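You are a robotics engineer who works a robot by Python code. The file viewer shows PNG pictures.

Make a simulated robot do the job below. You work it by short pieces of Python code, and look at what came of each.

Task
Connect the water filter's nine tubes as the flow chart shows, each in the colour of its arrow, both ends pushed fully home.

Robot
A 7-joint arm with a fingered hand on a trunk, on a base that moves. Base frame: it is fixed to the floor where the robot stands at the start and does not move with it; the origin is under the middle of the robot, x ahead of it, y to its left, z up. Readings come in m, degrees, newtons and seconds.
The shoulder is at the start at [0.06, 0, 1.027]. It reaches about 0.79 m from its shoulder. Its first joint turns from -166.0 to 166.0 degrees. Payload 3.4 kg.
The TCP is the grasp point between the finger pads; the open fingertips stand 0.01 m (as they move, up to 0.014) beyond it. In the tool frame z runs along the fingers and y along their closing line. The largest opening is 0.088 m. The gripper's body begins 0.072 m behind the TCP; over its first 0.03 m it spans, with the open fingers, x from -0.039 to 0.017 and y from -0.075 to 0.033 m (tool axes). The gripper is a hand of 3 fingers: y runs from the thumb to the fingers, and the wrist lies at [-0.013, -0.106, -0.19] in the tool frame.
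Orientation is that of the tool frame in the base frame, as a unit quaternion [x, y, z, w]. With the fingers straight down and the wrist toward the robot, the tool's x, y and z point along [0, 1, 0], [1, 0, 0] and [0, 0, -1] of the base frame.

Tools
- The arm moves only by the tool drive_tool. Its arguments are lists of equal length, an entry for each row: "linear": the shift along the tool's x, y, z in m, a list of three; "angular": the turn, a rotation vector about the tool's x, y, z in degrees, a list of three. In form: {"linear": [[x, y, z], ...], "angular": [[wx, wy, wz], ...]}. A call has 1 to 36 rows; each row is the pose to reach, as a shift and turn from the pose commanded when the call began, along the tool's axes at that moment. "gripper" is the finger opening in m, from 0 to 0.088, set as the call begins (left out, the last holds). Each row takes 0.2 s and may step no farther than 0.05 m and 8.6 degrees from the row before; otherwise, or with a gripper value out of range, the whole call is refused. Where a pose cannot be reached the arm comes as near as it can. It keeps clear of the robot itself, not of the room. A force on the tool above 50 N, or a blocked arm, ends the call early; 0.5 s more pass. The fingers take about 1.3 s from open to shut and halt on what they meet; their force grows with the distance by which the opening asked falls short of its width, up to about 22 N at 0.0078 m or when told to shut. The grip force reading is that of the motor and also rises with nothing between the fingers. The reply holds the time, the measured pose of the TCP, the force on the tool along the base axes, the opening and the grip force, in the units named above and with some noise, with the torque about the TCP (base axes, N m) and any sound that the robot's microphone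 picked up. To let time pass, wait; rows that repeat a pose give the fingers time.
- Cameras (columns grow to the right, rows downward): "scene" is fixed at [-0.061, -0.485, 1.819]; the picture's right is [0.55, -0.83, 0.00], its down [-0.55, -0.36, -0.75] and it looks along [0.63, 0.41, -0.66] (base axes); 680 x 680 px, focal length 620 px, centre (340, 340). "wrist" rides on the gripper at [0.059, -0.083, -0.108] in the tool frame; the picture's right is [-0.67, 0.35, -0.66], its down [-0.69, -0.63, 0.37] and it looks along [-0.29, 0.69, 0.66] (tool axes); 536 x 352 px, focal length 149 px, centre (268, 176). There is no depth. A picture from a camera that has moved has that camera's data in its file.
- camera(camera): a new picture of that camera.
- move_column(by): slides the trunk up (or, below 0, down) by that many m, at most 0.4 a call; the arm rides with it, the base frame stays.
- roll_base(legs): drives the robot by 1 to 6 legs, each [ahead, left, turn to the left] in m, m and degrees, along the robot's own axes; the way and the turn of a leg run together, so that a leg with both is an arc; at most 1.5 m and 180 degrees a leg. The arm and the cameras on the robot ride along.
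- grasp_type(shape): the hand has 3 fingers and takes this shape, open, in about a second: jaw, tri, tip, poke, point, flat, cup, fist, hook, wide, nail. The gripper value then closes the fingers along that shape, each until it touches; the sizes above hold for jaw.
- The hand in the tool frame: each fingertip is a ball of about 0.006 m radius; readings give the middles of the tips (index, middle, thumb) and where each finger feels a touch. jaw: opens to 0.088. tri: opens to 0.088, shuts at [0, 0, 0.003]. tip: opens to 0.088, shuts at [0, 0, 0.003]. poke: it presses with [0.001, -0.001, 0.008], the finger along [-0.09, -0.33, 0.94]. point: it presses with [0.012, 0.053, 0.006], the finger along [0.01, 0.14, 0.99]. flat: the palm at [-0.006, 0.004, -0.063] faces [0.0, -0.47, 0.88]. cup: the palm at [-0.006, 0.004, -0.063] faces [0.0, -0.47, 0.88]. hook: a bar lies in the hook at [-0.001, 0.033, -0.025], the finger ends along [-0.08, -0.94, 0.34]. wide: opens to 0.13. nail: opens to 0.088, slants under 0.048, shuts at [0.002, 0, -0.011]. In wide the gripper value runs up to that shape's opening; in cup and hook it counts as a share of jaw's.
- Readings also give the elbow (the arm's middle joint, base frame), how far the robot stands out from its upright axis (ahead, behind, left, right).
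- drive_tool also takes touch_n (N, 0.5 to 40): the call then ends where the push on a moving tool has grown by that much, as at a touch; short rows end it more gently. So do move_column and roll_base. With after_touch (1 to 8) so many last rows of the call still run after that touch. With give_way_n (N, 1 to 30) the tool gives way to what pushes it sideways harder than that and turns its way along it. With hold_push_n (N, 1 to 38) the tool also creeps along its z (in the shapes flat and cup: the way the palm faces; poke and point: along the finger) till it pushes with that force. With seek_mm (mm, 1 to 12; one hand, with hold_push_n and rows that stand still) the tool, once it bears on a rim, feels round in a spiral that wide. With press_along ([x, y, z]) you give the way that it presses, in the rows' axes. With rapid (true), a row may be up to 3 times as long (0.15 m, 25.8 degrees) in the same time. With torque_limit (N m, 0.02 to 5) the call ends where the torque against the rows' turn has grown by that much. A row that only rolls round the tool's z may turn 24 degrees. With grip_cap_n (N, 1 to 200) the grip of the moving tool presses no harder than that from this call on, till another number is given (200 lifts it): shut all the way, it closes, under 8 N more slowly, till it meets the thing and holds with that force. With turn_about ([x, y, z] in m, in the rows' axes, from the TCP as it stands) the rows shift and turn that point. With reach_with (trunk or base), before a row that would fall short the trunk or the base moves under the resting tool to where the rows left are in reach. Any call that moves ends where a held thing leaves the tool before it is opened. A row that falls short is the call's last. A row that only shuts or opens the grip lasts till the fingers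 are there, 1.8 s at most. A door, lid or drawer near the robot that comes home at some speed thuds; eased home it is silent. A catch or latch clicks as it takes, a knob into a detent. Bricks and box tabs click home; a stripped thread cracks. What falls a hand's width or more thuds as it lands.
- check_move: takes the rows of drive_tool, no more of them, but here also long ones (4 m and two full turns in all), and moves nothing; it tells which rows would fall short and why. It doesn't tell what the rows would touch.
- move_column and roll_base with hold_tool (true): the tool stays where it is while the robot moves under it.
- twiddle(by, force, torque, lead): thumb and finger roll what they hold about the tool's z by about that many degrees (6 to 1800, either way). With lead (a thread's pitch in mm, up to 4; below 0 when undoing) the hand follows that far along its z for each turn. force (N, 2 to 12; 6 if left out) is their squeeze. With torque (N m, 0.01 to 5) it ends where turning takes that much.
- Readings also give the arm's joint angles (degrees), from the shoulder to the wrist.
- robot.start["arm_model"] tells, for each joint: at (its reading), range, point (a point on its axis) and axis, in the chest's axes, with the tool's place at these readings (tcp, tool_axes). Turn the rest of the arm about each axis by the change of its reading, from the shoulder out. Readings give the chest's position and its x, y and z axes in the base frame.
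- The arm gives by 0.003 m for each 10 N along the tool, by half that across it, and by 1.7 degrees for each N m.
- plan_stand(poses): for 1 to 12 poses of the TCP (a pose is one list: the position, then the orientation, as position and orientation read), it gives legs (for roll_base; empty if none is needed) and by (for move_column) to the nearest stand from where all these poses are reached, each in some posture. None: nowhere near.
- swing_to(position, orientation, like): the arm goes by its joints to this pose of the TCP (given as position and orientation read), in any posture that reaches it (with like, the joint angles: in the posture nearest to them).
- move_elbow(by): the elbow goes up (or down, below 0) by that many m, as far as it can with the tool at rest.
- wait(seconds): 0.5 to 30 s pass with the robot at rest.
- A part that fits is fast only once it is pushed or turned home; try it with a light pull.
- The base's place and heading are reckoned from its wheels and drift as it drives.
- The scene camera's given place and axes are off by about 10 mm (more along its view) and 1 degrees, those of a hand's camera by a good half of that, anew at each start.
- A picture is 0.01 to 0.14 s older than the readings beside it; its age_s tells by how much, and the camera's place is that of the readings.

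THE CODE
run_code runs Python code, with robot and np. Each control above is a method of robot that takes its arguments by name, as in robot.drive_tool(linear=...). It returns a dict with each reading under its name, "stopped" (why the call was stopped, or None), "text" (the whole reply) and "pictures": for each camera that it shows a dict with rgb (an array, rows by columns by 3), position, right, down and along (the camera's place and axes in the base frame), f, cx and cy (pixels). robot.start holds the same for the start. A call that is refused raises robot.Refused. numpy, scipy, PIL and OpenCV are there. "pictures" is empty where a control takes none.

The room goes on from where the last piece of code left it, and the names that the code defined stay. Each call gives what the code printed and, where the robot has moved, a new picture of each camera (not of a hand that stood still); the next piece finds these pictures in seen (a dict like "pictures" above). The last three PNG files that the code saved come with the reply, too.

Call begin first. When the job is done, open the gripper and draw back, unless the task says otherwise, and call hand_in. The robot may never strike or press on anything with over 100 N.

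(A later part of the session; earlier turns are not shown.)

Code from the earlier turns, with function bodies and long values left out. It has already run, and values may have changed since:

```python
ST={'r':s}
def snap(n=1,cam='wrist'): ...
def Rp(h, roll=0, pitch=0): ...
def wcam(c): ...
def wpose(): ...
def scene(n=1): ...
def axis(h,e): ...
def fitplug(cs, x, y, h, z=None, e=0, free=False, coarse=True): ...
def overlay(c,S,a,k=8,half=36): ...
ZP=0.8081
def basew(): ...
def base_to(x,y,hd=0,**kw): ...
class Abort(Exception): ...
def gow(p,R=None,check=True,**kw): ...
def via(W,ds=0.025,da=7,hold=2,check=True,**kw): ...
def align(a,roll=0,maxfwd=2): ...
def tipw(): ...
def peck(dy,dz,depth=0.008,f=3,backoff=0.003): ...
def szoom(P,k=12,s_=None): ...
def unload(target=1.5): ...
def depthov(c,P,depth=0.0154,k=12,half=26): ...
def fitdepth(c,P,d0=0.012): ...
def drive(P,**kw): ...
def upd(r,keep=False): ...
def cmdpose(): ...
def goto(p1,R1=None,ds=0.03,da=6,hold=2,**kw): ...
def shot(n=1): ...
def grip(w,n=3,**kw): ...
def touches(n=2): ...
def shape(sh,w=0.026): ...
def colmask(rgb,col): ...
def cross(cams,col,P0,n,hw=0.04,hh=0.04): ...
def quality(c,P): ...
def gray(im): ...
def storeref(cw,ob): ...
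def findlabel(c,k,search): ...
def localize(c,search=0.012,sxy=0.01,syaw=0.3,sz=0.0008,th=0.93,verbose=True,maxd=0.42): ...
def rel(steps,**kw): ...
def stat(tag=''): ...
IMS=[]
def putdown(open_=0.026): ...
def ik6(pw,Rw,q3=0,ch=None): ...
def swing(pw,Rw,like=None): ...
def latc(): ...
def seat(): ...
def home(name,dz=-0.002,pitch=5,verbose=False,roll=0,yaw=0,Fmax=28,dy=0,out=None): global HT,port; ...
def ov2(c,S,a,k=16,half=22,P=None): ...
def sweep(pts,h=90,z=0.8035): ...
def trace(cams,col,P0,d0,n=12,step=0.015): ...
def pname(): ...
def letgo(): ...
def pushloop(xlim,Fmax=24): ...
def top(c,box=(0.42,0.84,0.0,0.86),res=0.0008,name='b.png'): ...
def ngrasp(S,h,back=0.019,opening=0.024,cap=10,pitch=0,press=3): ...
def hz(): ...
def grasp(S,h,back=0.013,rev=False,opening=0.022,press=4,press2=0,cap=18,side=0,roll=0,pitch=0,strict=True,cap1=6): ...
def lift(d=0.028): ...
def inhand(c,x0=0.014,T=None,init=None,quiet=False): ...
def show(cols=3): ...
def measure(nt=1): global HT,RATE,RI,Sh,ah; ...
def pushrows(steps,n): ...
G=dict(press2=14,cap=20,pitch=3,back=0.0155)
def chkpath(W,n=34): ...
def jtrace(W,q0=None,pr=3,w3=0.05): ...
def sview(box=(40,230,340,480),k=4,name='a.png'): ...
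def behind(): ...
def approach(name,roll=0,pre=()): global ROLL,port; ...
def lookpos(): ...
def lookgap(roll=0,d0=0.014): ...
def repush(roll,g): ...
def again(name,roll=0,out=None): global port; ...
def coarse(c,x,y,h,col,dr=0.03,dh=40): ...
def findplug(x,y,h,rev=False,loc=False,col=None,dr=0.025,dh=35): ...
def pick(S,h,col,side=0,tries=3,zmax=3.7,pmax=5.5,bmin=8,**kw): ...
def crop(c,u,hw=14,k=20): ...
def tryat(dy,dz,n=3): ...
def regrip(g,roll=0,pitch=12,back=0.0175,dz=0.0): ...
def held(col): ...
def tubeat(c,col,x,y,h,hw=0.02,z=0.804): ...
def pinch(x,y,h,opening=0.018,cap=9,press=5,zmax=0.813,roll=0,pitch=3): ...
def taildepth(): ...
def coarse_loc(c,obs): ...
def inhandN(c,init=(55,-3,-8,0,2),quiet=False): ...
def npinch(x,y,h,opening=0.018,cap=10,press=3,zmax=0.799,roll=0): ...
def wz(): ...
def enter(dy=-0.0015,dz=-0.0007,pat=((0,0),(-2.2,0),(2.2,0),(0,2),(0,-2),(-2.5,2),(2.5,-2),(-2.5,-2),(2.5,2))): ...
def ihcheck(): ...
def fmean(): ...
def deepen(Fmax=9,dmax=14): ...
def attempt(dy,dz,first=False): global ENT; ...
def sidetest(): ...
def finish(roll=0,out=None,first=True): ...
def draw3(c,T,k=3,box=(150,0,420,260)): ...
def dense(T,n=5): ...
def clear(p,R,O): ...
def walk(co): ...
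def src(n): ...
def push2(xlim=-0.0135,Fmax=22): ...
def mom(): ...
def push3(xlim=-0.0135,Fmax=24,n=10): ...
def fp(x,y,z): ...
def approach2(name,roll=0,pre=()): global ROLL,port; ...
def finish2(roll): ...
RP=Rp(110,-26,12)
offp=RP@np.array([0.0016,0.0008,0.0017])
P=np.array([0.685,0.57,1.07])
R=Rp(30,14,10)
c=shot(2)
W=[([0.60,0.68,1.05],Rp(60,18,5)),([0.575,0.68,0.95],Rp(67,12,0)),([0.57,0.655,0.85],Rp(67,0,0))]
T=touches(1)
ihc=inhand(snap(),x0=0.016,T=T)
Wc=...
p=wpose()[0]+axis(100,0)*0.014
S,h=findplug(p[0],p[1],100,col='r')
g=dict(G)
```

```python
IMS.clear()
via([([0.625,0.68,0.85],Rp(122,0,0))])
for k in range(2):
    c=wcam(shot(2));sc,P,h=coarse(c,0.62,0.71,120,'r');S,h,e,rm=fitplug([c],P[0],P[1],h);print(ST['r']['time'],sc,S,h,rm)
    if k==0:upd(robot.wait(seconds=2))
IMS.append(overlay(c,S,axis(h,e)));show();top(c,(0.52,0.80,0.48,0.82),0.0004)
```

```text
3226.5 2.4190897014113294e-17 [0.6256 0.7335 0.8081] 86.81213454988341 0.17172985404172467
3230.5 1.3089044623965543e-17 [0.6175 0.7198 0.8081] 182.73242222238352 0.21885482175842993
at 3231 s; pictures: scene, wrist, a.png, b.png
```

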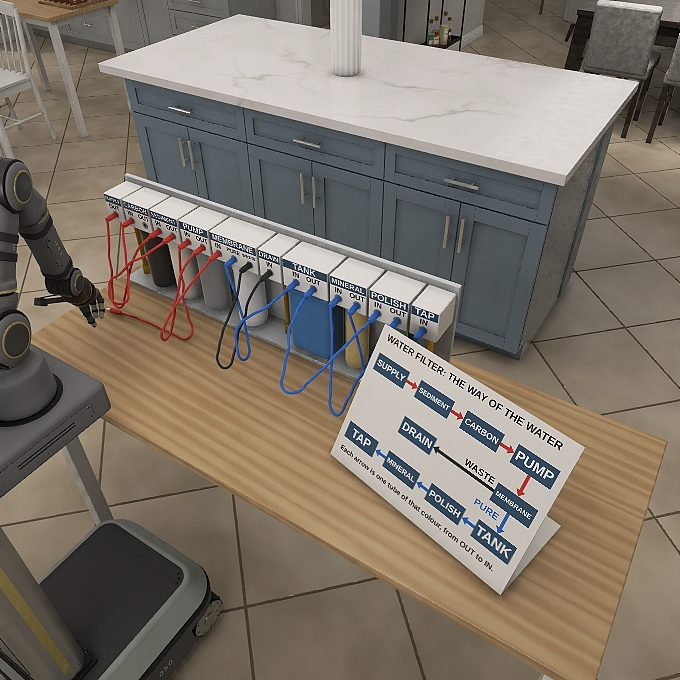

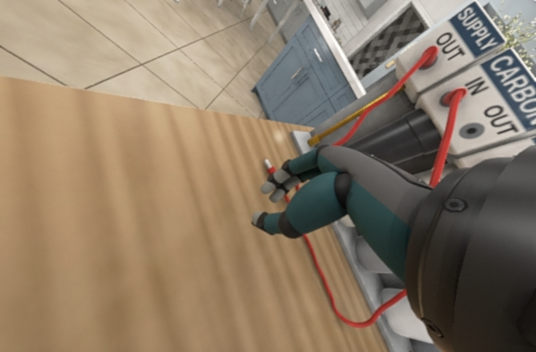

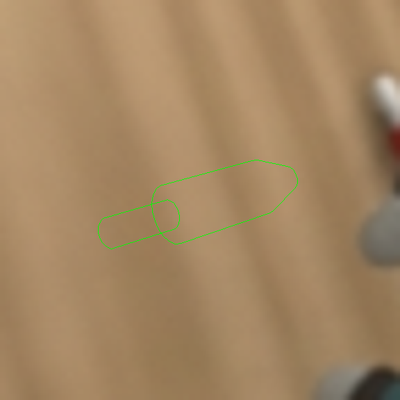

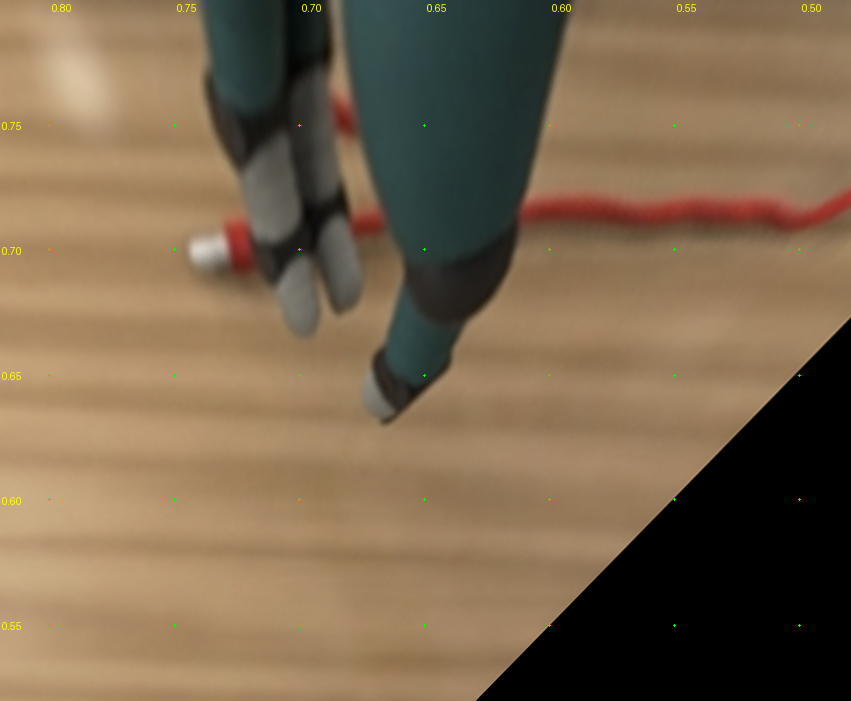

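```python
via([([0.585,0.69,0.86],Rp(112,0,0)),([0.58,0.67,0.98],Rp(95,15,3)),([0.62,0.60,1.07],Rp(55,16,8)),([0.70,0.55,1.08],Rp(40,14,10))])
base_to(0.115,0.487);print(wpose()[0],ST['r']['joint angles'])
via([([0.63,0.55,1.06],Rp(35,14,10))]);c=shot(2);localize(c,search=0.016,sxy=0.02,syaw=0.5);c1=wcam(c)
via([([0.62,0.47,1.04],Rp(55,20,10))]);c2=wcam(shot(2));s=scene(2)
top(c2,(0.55,0.88,0.36,0.80),0.0004);print(ST['r']['joint angles'])
```

```text
base [ 0.119  0.486 -0.314] None
[0.5652 0.5488 1.0808] [-30.2, -2.7, -16.7, 115.7, 157.5, -49.5, -102.5]
loc ports [2] labels [3, 4, 5, 6, 7] d [ 1.   1.6 -0.1  0.1] rms 0.17 yaw 6.58
[37.6, 16.6, 36.9, 102.8, 165.0, -44.7, -138.4]
at 3242 s; pictures: scene, wrist, b.png
```

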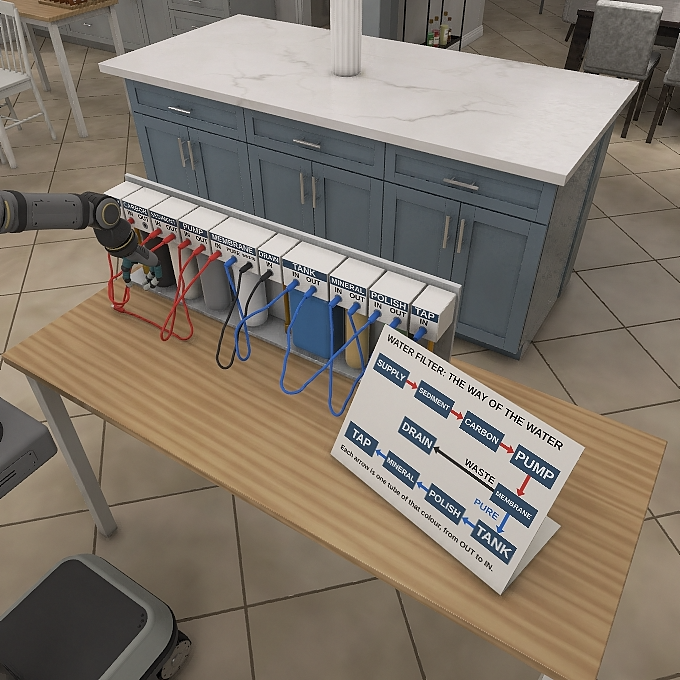

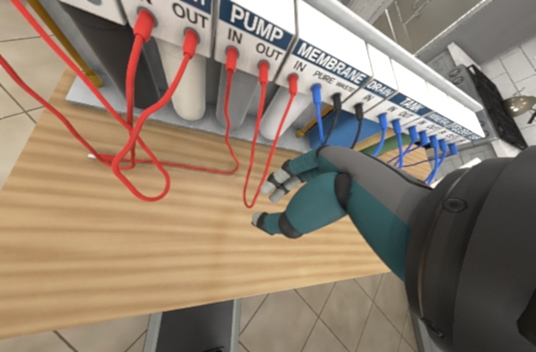

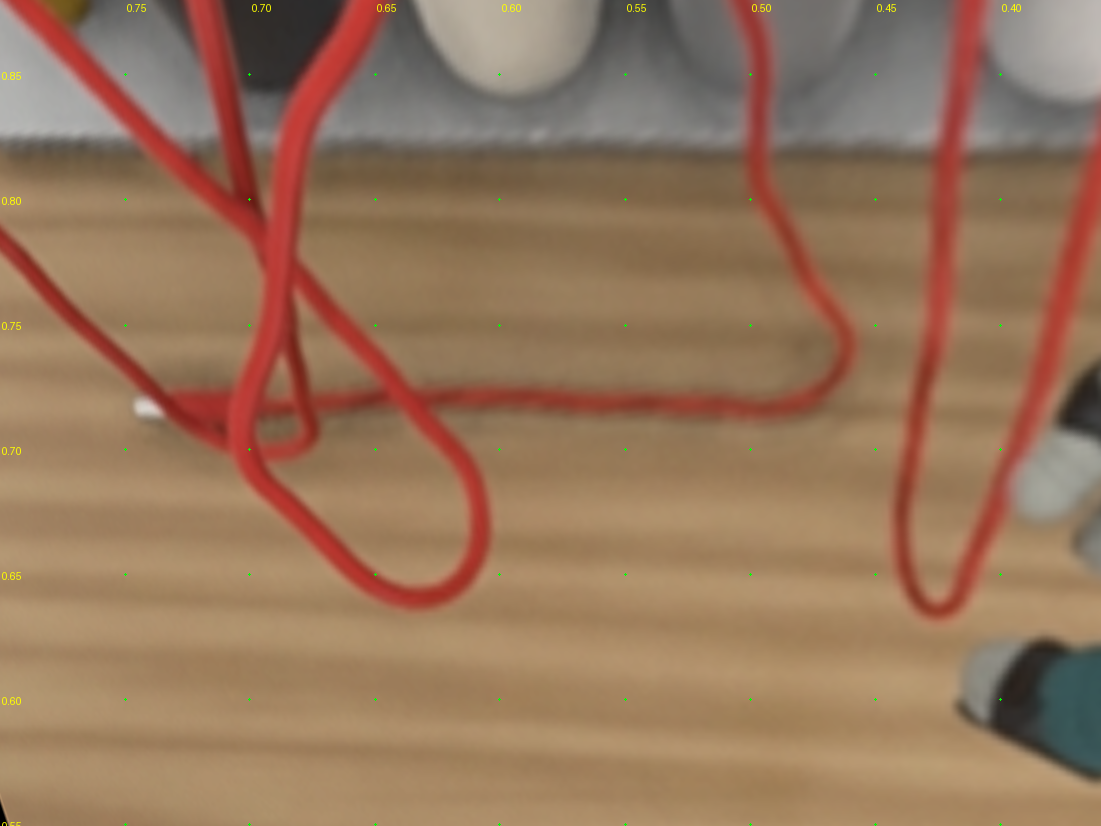

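```python
P=np.array([0.53,0.50,1.12]);R=Rp(45,15,10)
via([(P,R)]);q=ik6(P,R,0);print(q)
try:swing(P+[0,0,0.005],R,q)
except robot.Refused as e:print(e)
print(ST['r']['joint angles'])
via([([0.62,0.54,1.06],Rp(35,14,10))]);localize(shot(2))
upd(robot.grasp_type(shape='poke'),True)
pts=[(0.61,0.56,0.84),(0.67,0.585,0.826),(0.71,0.60,0.824),(0.738,0.605,0.822)]
W=[([0.58,0.53,1.0],Rp(85,10,10)),([0.575,0.535,0.90],Rp(105,-8,10))]+[(fp(*p),RP,0.015) for p in pts]
print(chkpath(W)[:100]);jtrace(W,ST['r']['joint angles'],6)
via(W[:2]);via(W[2:],touch_n=4,check=False);wz()
r=gow(fp(0.738,0.605,0.8075),RP,ds=0.002,touch_n=2.5,hold=1,check=False);tipz=(wpose()[0]+offp);print(tipz,r['stopped']);wz()
show()
```

```text
[ -3.6767 -13.2197   0.     118.7104 -12.5164  53.1     55.8746]
[-0.9, -13.5, 2.0, 117.8, -11.3, 54.1, 54.6]
loc ports [2] labels [3, 4, 5, 6, 7] d [-0.4 -0.4  0.7 -0.1] rms 0.2 yaw 6.49
every row is in reach
fingertips at the last pose, as now bent (base frame): [[0.685, 0.655, 0.822],
0 [0.615 0.539 1.053] 40 [ -3.   9.   8. 107. -24.  46.  77.] 0.0
6 [0.592 0.533 1.018] 70 [  7.   6.  11. 119.  -7.  28.  31.] 0.0
12 [0.578 0.533 0.95 ] 95 [ 44.  16.  44. 131.  49.   5. -54.] 0.0001
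18 [0.601 0.552 0.856] 109 [ 73.  82.  62. 130.   4. -28. -77.] 0.0
24 [0.683 0.588 0.826] 110 [ 59.  95.  63. 109.  -2. -26. -77.] 0.0
28 [0.737 0.603 0.823] 110 [ 48.  95.  65.  94.   2. -21. -77.] 0.0
[0.7382 0.6057 0.807 ] None
at 3267 s; pictures: scene, wrist, a.png
```

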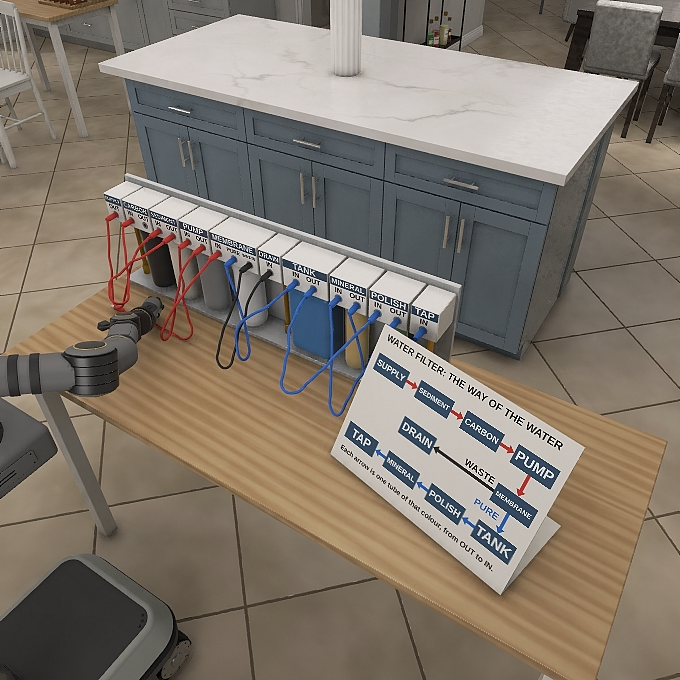

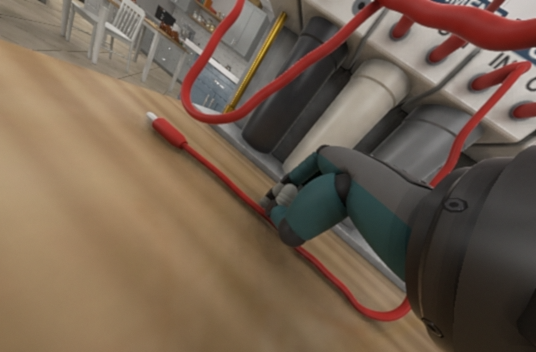

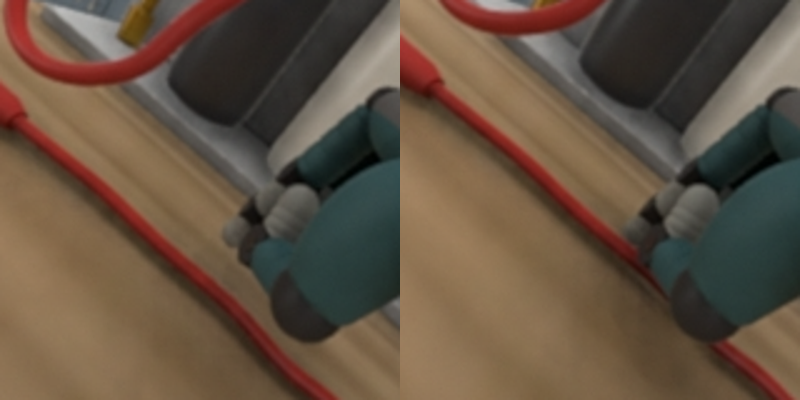

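```python
z=0.8085
via([(fp(0.70,0.618,z),RP,0.006),(fp(0.66,0.62,z),RP,0.006),(fp(0.612,0.61,z),RP,0.005)],check=False,touch_n=6);wz()
via([(fp(0.617,0.612,z+0.003),RP,0.002),(fp(0.619,0.613,0.83),RP,0.004)],check=False);wz()
via([([0.58,0.62,0.85],Rp(105,-15,8),0.015),([0.565,0.66,0.92],Rp(100,0,0))])
shape('tri',0.022);c=wcam(shot(2));top(c,(0.48,0.84,0.42,0.84),0.0004);show();print(ST['r']['joint angles'])
```

```text
[43.0, 65.3, 80.4, 127.1, 64.6, -59.7, -92.9]
at 3281 s; pictures: scene, wrist, b.png, a.png
```

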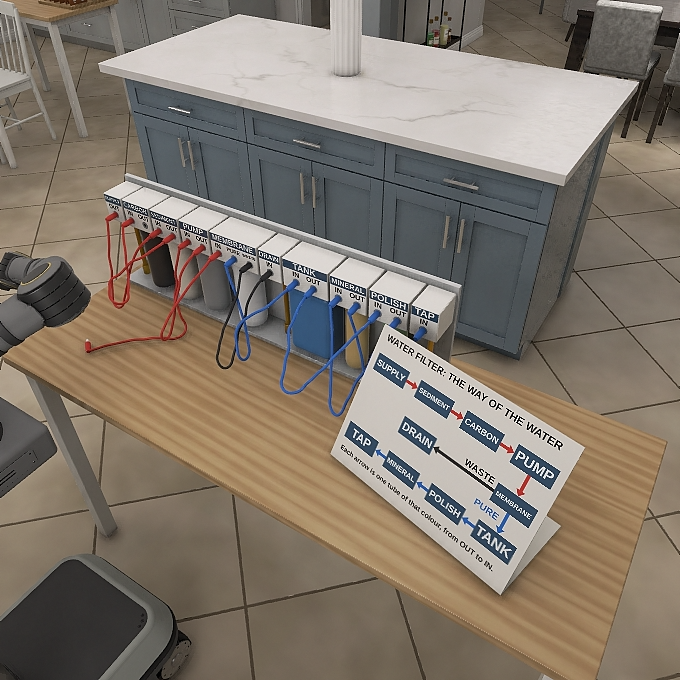

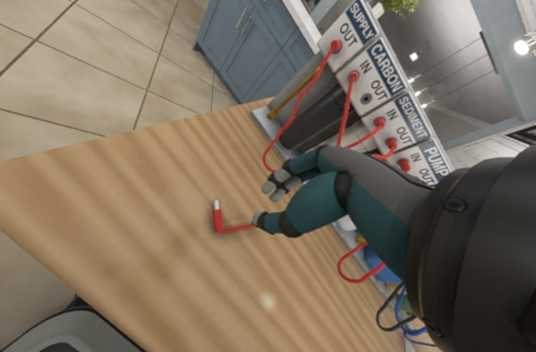

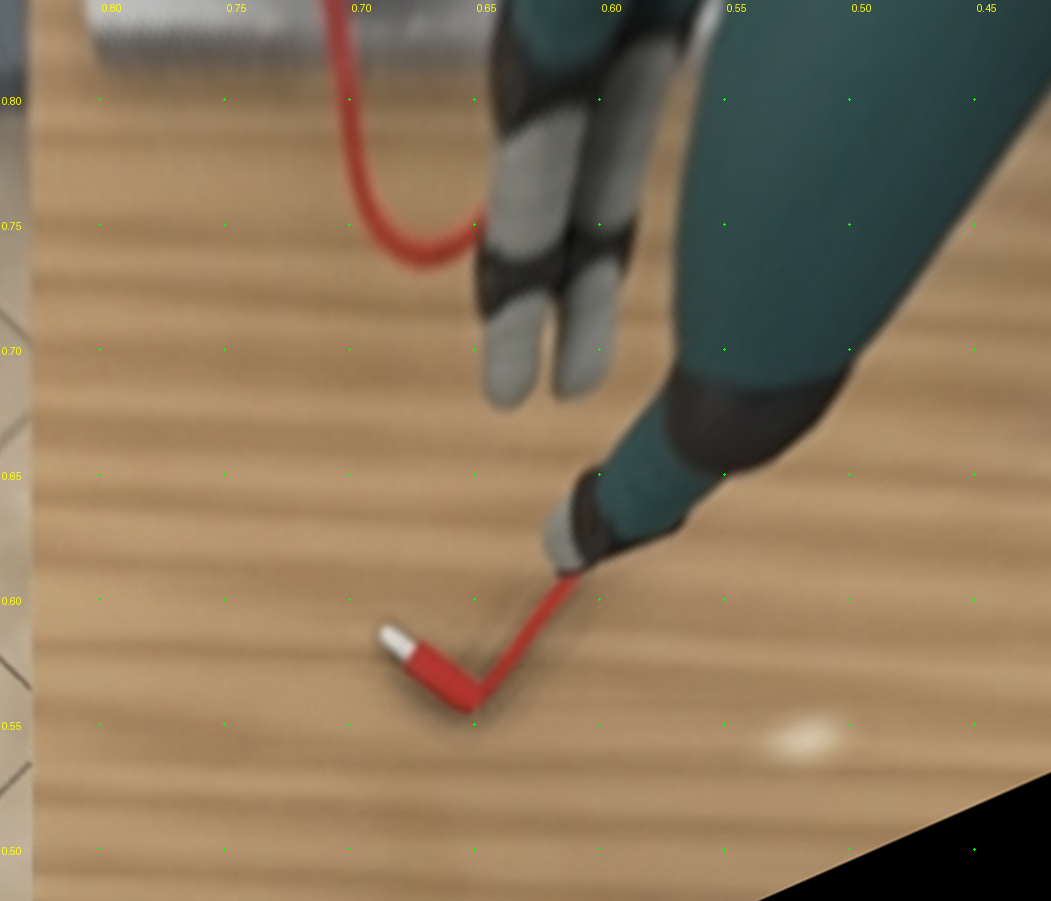

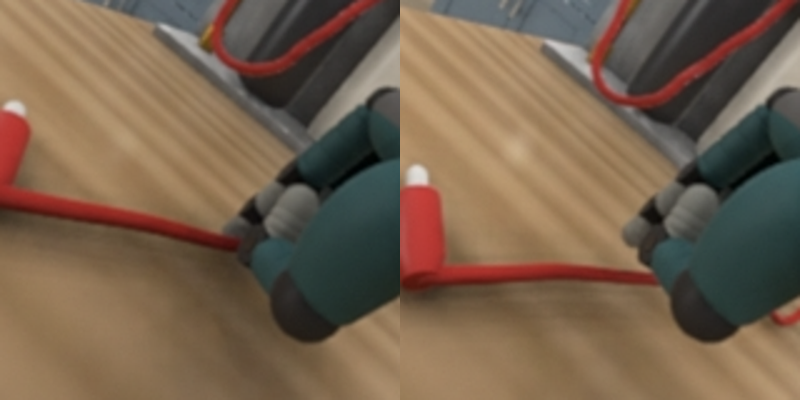

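```python
P=np.array([0.53,0.55,1.12]);R=Rp(50,15,10)
via([([0.55,0.63,1.03],Rp(80,12,5)),(P,R)]);q=ik6(P,R,0);print(ST['r']['joint angles'],q)
try:swing(P+[0,0,0.005],R,q)
except robot.Refused as e:print(e)
base_to(0.258,0.485);print(wpose()[0],ST['r']['joint angles'])
via([([0.685,0.57,1.07],Rp(30,14,10))]);localize(shot(2),search=0.016,sxy=0.02,syaw=0.5);print(basew())
W=[([0.60,0.68,1.05],Rp(55,18,5)),([0.575,0.68,0.95],Rp(55,12,0)),([0.565,0.65,0.85],Rp(53,0,0))]
print(chkpath(W+[([0.571,0.666,0.803],Rp(53,0,3))])[:200]);jtrace(W+[([0.571,0.666,0.803],Rp(53,0,3)),([0.60,0.69,0.82],Rp(112,0,3))],ST['r']['joint angles'],6)
```

```text
[70.3, 56.9, 118.6, 117.7, 109.1, -89.4, -80.9] [-12.6001 -12.0635   0.     117.5572 -14.2271  53.9953  60.5538]
base [ 0.257  0.491 -0.288] None
[0.6675 0.5517 1.1254] [-10.5, -12.2, 1.3, 116.6, -13.3, 55.0, 59.4]
loc ports [2] labels [2, 3, 4, 5] d [-1.5  0.3 -0.5  0.2] rms 0.3 yaw 6.68
(np.float64(0.25758102496321866), np.float64(0.4921999475209242), np.float64(-0.48405048547547747))
every row is in reach
fingertips at the last pose, as now bent (base frame): [[0.524, 0.69, 0.802], [0.517, 0.678, 0.801], [0.491, 0.702, 0.802]]
0 [0.676 0.585 1.066] 33 [-11.  -4.  11. 119. -25.  53.  94.] 0.0
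6 [0.611 0.666 1.052] 52 [-19.  -6.  17. 124. -20.  53.  86.] 0.0
12 [0.579 0.68  0.967] 55 [-23.   4.  24. 131. -36.  46. 107.] 0.0
18 [0.567 0.655 0.867] 53 [-35.  24.  18. 137. -71.  45. 151.] 0.0
24 [0.576 0.67  0.806] 63 [-41.  39.  12. 135. -97.  43. 172.] 0.0
30 [0.59  0.682 0.814] 92 [ -33.   35.   11.  141. -135.   37.  172.] 0.0002
34 [0.6  0.69 0.82] 112 [ -24.   34.   11.  141. -163.   32.  172.] 0.0
at 3293 s; pictures: scene, wrist
```

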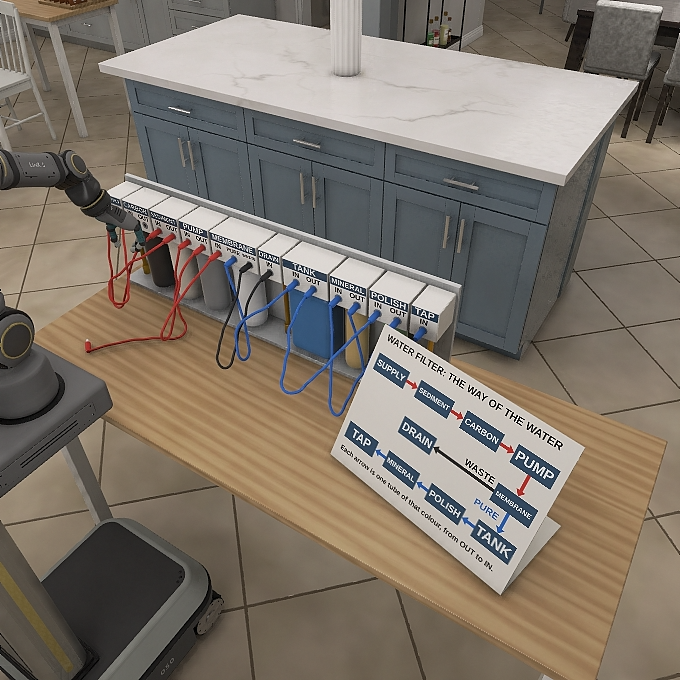

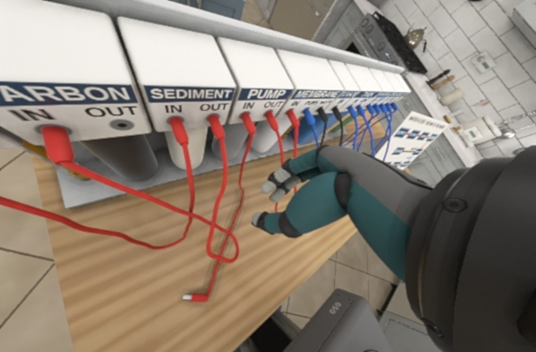

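```python
via(W)
S,h=findplug(0.579,0.676,53,col='r')
g=dict(G);g['back']=0.0145;g['press2']=10
grasp(S,h,strict=False,**g);lift(0.018);T=touches(0);ihc=inhand(snap(),x0=0.014,T=T)
Wm=[([0.61,0.675,0.824],Rp(80,0,3),0.01)];jtrace(Wm,ST['r']['joint angles'],6)
via(Wm,da=5);T=touches(0);ihc=inhand(snap(),T=T,init=ST['ih']);IMS.append(ihc[2])
show();print(ST['r']['joint angles'])
```

```text
coarse 1.44 [0.5777 0.6745 0.8081] 48
plug [0.579  0.6762 0.8081] 52.3 0.85
dz 1.1 -> 0.6 Fz 7 shut 0.0097 20.5 [[6.5, 7.0, 3.3], [-8.6, 6.5, 3.7], [0.3, -8.5, 2.8]]
t 3306.2 inhand: back 14.0 y 0.6 z 2.5 yaw 3.3 pitch 3.7 score 0.05 tip [29.3  2.3  4.4]
0 [0.577 0.665 0.825] 57 [-40.  35.  13. 135. -87.  43. 167.] 0.0
5 [0.61  0.675 0.824] 80 [ -37.   34.    7.  137. -117.   35.  167.] 0.0
t 3308.1 inhand: back 14.6 y 0.7 z 2.5 yaw 0.3 pitch 0.1 score 0.08 tip [30.   0.8  2.5]
[-36.6, 33.6, 7.7, 136.6, -116.6, 35.1, 166.3]
at 3308 s; pictures: scene, wrist, a.png
```

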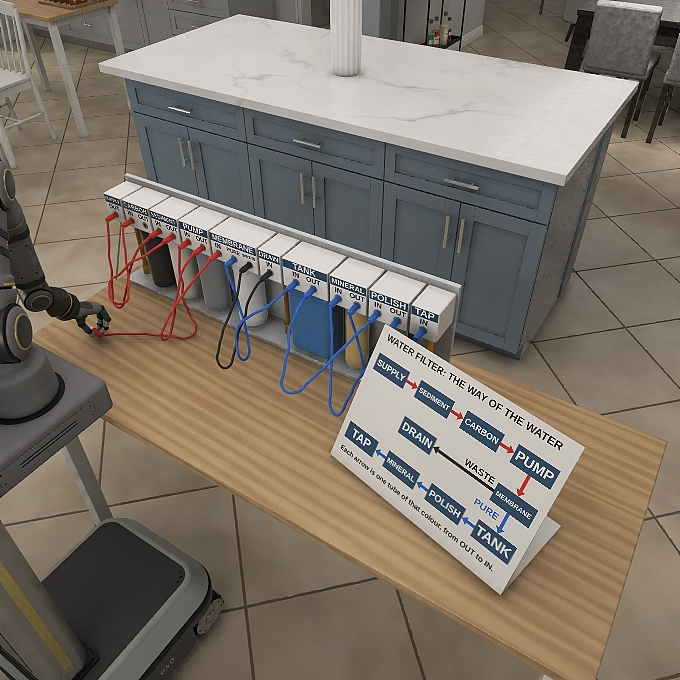

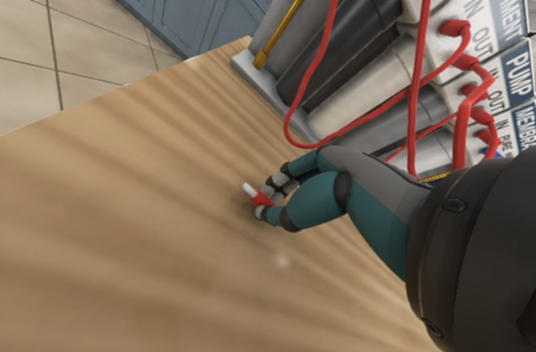

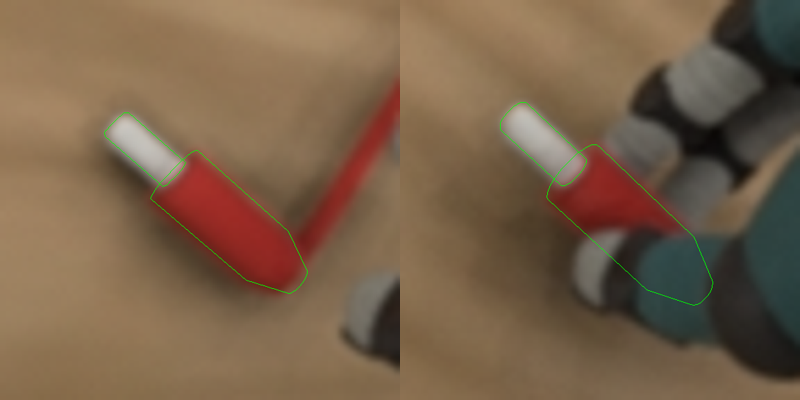

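```python
def reseat(db,press2=17):
    p,R=wpose();h=np.degrees(np.arctan2(R[1,0],R[0,0]));R=Rp(h,0,3)
    gow([p[0],p[1],0.817],R,ds=0.005);gow([p[0],p[1],0.803],R,ds=0.002,touch_n=2,hold=0,check=False)
    Z=[[0,0,0]]
    upd(robot.drive_tool(linear=[[-db/2,0,-0.0005],[-db,0,-0.0005],[-db,0,-0.0005]],angular=Z*3,gripper=0.019))
    upd(robot.drive_tool(linear=Z*3,angular=Z*3,gripper=0.0,grip_cap_n=6,hold_push_n=4))
    upd(robot.drive_tool(linear=Z*6,angular=Z*6,hold_push_n=press2))
    r=grip(0.0,2,grip_cap_n=20);print('shut',r['width'],r['wrist_force'],(wpose()[0][2]-ZP)*1000)
    lift();T=touches(1);ihc=inhand(snap(),x0=0.0155,T=T);IMS.append(ihc[2]);print(T)
reseat(0.0015);show();print(ST['r']['joint angles'])
Wc=[([0.59,0.63,0.90],Rp(60,14,6)),([0.60,0.55,1.0],Rp(32,20,10)),([0.66,0.55,1.06],Rp(12,14,10)),([0.72,0.62,1.06],Rp(0,13,10)),([0.725,0.6655,1.028],Rp(0,13,10)),([0.813,0.6655,1.022],Rp(0,13,0))]
print(chkpath(Wc)[:300]);jtrace(Wc,ST['r']['joint angles'],6)
```

```text
shut 0.0085 [-2.0, -1.0, 18.2] 1.3339185244375384
t 3318.1 inhand: back 14.0 y 0.2 z 2.4 yaw -1.2 pitch 4.7 score 0.07 tip [29.3 -0.4  4.8]
[[ 7.55  7.    3.05]
 [-7.75  7.5   3.35]
 [-0.9  -6.9   1.85]]
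[-35.6, 31.4, 8.6, 137.7, -115.6, 34.7, 165.1]
every row is in reach
fingertips at the last pose, as now bent (base frame): [[0.756, 0.712, 1.016], [0.74, 0.71, 1.016], [0.745, 0.73, 1.022]]
0 [0.605 0.666 0.846] 76 [ -35.   27.    8.  139. -109.   31.  161.] 0.0
6 [0.593 0.607 0.929] 52 [-20.   1.  10. 145. -44.  25. 107.] 0.0
12 [0.612 0.55  1.012] 28 [-14. -13.   3. 139. -23.  43.  96.] 0.0
18 [0.684 0.578 1.06 ] 7 [-15.   3.  10. 113. -29.  64. 122.] 0.0
24 [0.725 0.666 1.028] 0 [-23.  25.  13.  92. -32.  73. 139.] 0.0
29 [0.813 0.666 1.022] 0 [-21.  53.  12.  47. -31.  93. 121.] 0.0002
at 3318 s; pictures: scene, wrist, a.png
```

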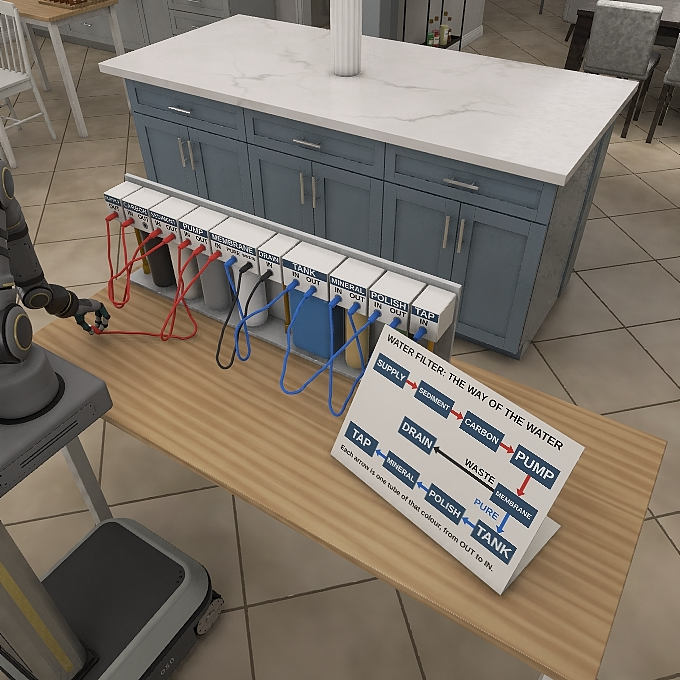

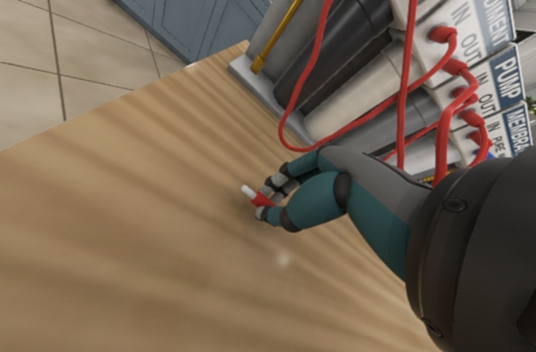

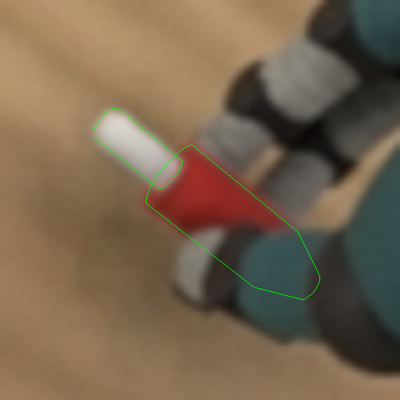

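```python
reseat(0.0026,15);show();print(ST['r']['joint angles'],wpose()[0])
```

```text
shut 0.006 [0.1, -2.3, 15.1] 3.1339185244375622
t 3327.8 inhand: back 14.8 y -3.0 z 2.1 yaw -6.5 pitch 1.2 score 0.07 tip [30.  -6.4  2.7]
[[ 9.85  1.35  2.95]
 [-8.35  6.35  2.85]
 [ 0.55 -9.95  1.8 ]]
[-34.6, 31.4, 9.1, 137.7, -115.5, 34.7, 164.3] [0.6091 0.6735 0.8324]
at 3328 s; pictures: scene, wrist, a.png
```

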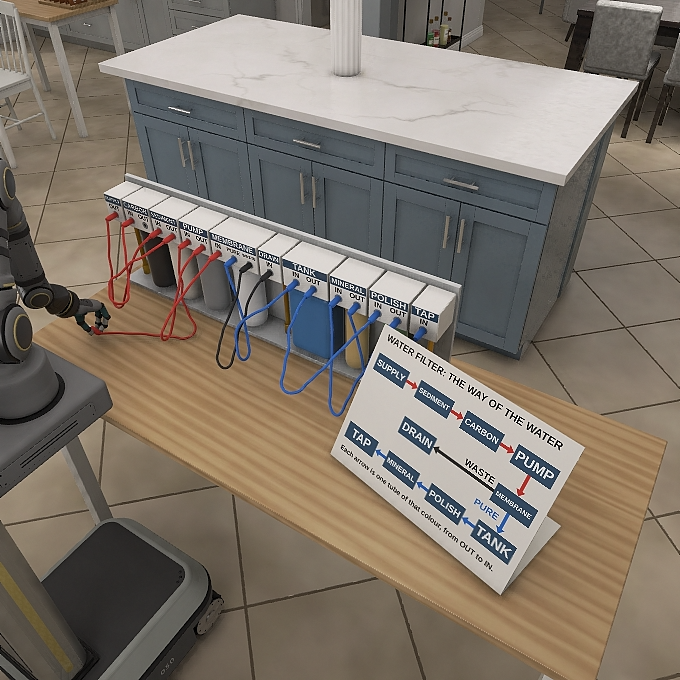

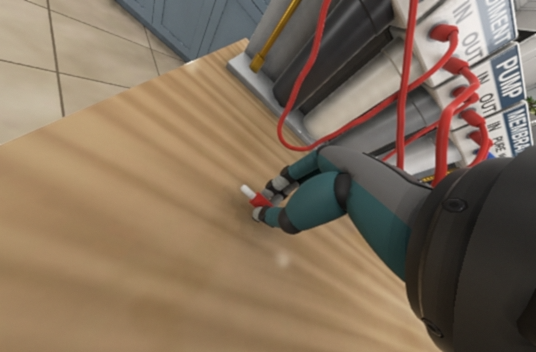

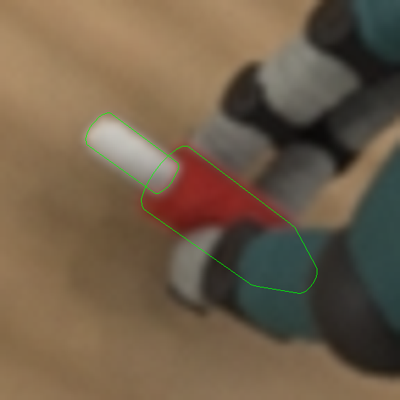

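```python
def reseat(db,dy=0,dyaw=0,press2=15):
    p,R=wpose();h=np.degrees(np.arctan2(R[1,0],R[0,0]));R=Rp(h,0,3)
    gow([p[0],p[1],0.817],R,ds=0.005);gow([p[0],p[1],0.803],R,ds=0.002,touch_n=2,hold=0,check=False)
    Z=[[0,0,0]]
    upd(robot.drive_tool(linear=[[0,0,-0.0005],[-db/2,dy/2,-0.001],[-db,dy,-0.001],[-db,dy,-0.001]],angular=[[0,0,0],[0,0,dyaw/2],[0,0,dyaw],[0,0,dyaw]],gripper=0.021))
    upd(robot.drive_tool(linear=Z*3,angular=Z*3,gripper=0.0,grip_cap_n=6,hold_push_n=4))
    upd(robot.drive_tool(linear=Z*6,angular=Z*6,hold_push_n=press2))
    r=grip(0.0,2,grip_cap_n=20);print('shut',r['width'],r['wrist_force'],(wpose()[0][2]-ZP)*1000)
    lift();T=touches(1);ihc=inhand(snap(),x0=0.0155,T=T);IMS.append(ihc[2]);print(T)
reseat(0.0012,-0.001,-5);show();print(ST['r']['joint angles'],wpose()[0])
```

```text
shut 0.0092 [-0.3, -0.3, 12.3] 1.6339185244375054
t 3339.2 inhand: back 15.1 y -0.3 z 2.4 yaw -1.4 pitch 5.0 score 0.07 tip [30.4 -1.1  5.1]
[[ 7.2   6.2   3.3 ]
 [-7.5   6.8   2.7 ]
 [-0.25 -7.05  2.15]]
[-26.7, 31.3, 15.4, 139.7, -123.1, 36.7, 164.0] [0.6075 0.6724 0.8321]
at 3339 s; pictures: scene, wrist, a.png
```

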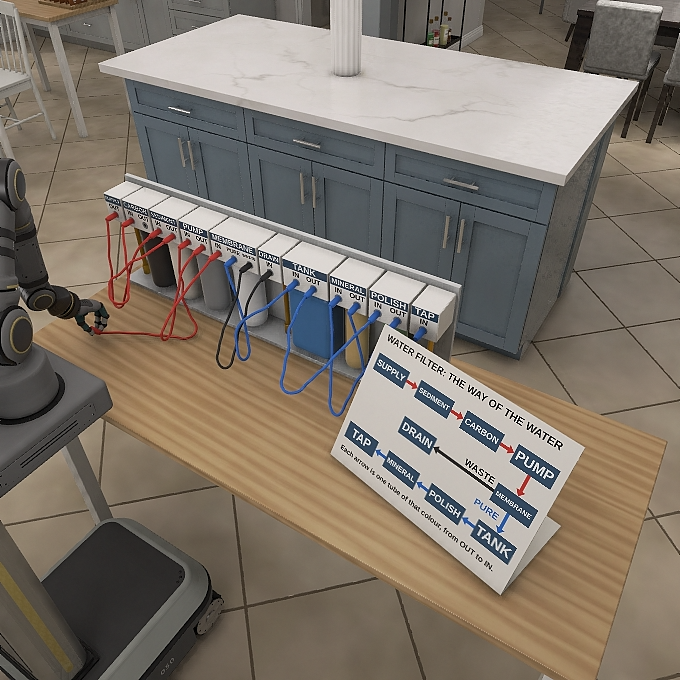

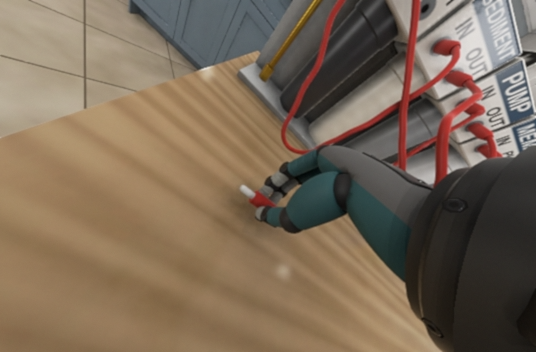

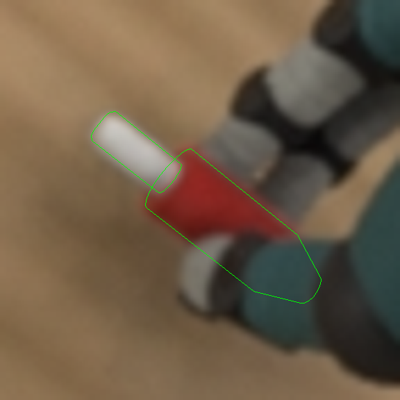

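```python
Wa=[([0.582,0.65,0.87],Rp(72,14,5)),([0.578,0.60,0.95],Rp(55,22,8)),([0.60,0.55,1.01],Rp(32,20,10))]
Wb=[([0.66,0.55,1.06],Rp(12,14,10)),([0.72,0.62,1.06],Rp(0,13,10))]
print(chkpath(Wa+Wb)[:100])
try:
    via(Wa,hold=1);inhand(snap(),init=ST['ih']);v=ST['ih']
    if v[4]<-6 or v[2]>3.8:raise Abort('creeping early')
    approach2('CAR_O',13,pre=Wb)
    ok=attempt(-0.001,-0.0010,True);print(ok)
except Abort as e:print('abort',e)
show();sview((20,190,280,450),4,'b.png');print(ST['r']['joint angles'])
```

```text
every row is in reach
fingertips at the last pose, as now bent (base frame): [[0.669, 0.658, 1.057],
t 3342.7 inhand: back 14.6 y -0.3 z 2.5 yaw -0.5 pitch 1.3 score 0.06 tip [30.  -0.6  3.1]
t 3346.3 inhand: back 14.8 y -0.4 z 2.6 yaw 0.1 pitch 0.5 score 0.10 tip [30.2 -0.4  2.9]
loc ports [2] labels [1, 2, 3] d [-0.2  1.4  0.9  0. ] rms 0.35 yaw 6.69
t 3347.6 inhand: back 14.2 y 0.1 z 2.5 yaw 0.5 pitch 3.5 score 0.05 tip [29.6  0.3  4.3]
pre d [-6.4  0.2 -0.9] F [0.2, 0.8, 0.5] w 0.0078  
t 3351.1 try d [-0.2 -0.1 -1.8] F [-2.9, -0.2, 0.6] w 0.0078 stop 
abort not in
[-14.0, 45.2, 24.5, 62.2, -38.9, 87.9, 130.2]
at 3351 s; pictures: scene, wrist, a.png, b.png
```

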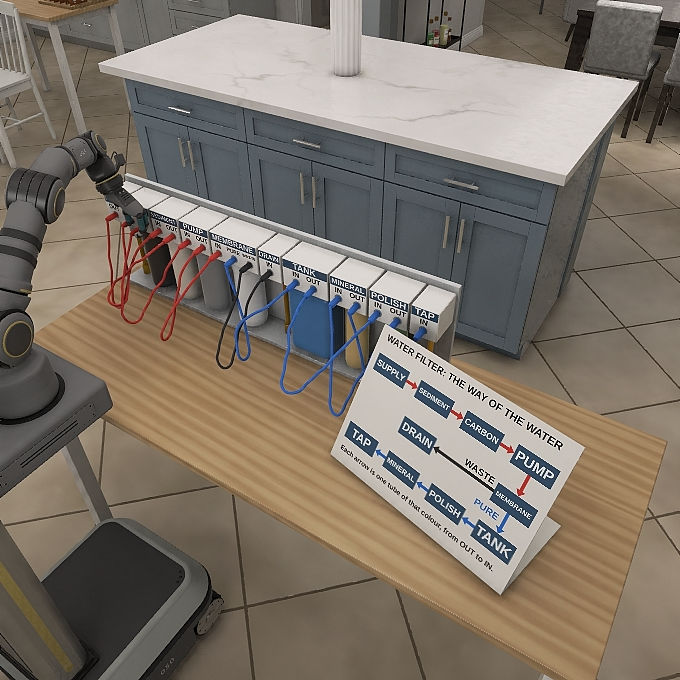

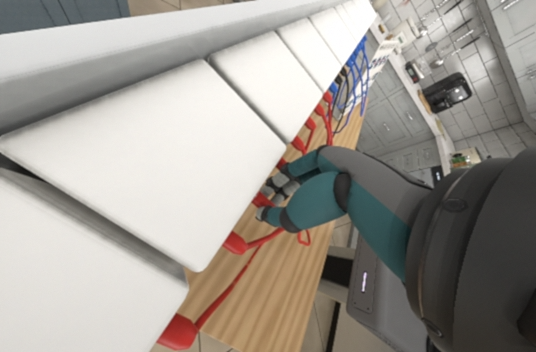

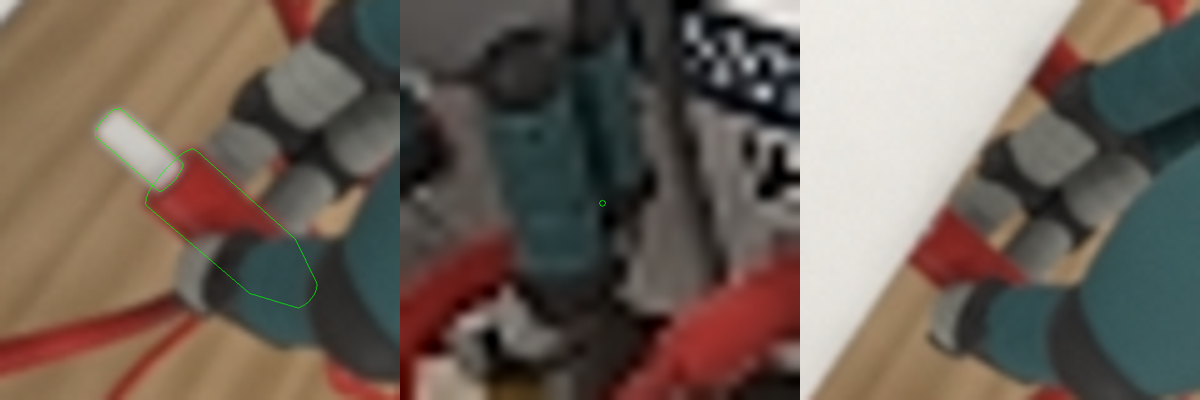

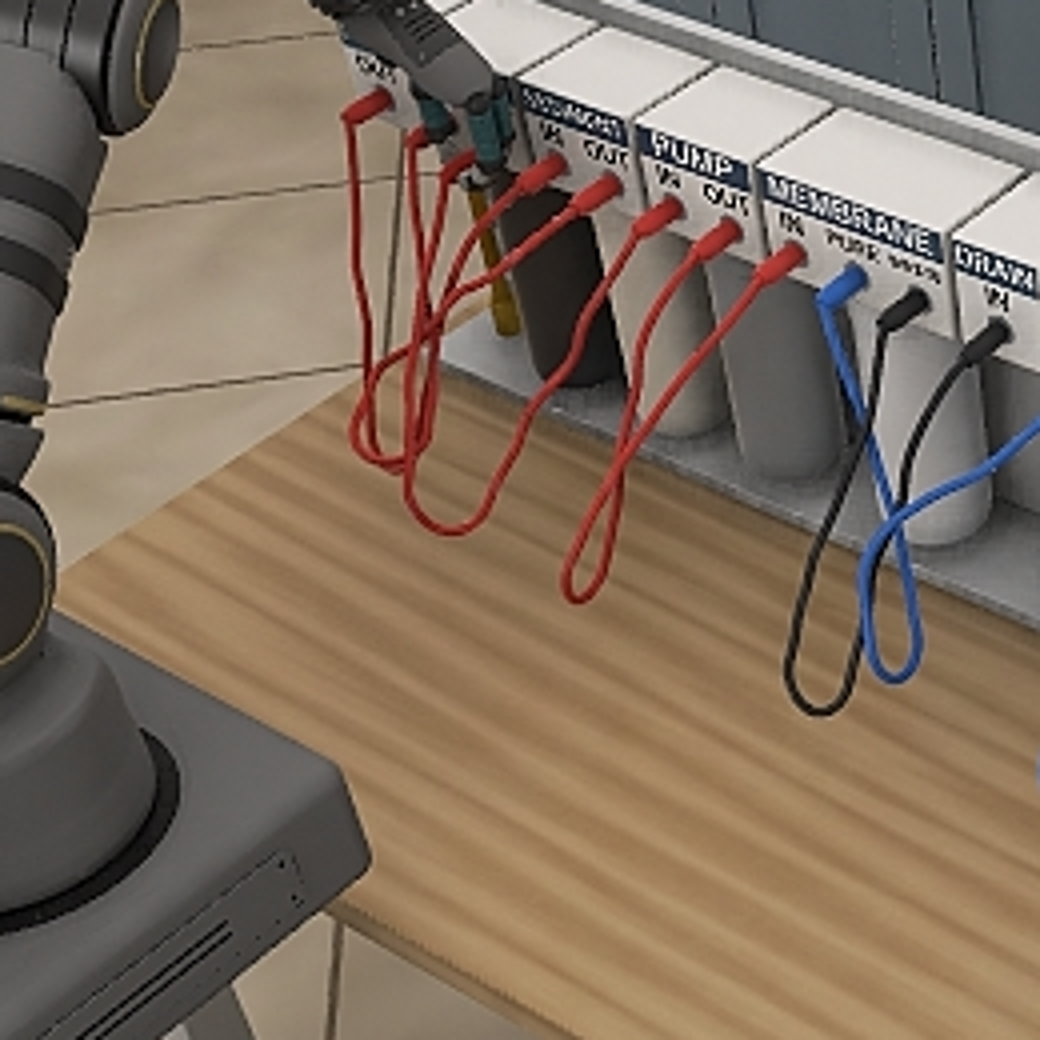

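```python
try:
    ok=attempt(-0.0025,-0.0012,False);print(ok)
except Abort as e:print('abort',e)
show();print(ST['r']['joint angles'])
```

```text
pre d [-2.9 -2.8 -1.3] F [-0.2, -1.6, 0.6] w 0.0078  
t 3354.0 try d [ 5.  -3.3 -2. ] F [1.7, 1.1, 1.0] w 0.0071 stop 
  push d [ 6.  -2.  -1.8] F [-2.6, -0.1, 0.3] w 0.0071  
  push d [ 6.3 -1.6 -1.5] F [-5.2, 0.1, 0.6] w 0.0074  
  push d [10.  -1.3 -1.7] F [-7.6, -1.1, 0.2] w 0.0072  
  push d [11.2 -2.2 -0.4] F [-10.5, -1.5, -0.4] w 0.0072  
side [-3.2 -1.5 -0.2] [-3.2  3.   0.2]
abort not in
[-14.8, 47.5, 23.4, 57.7, -38.9, 89.3, 128.0]
at 3361 s; pictures: scene, wrist, a.png
```

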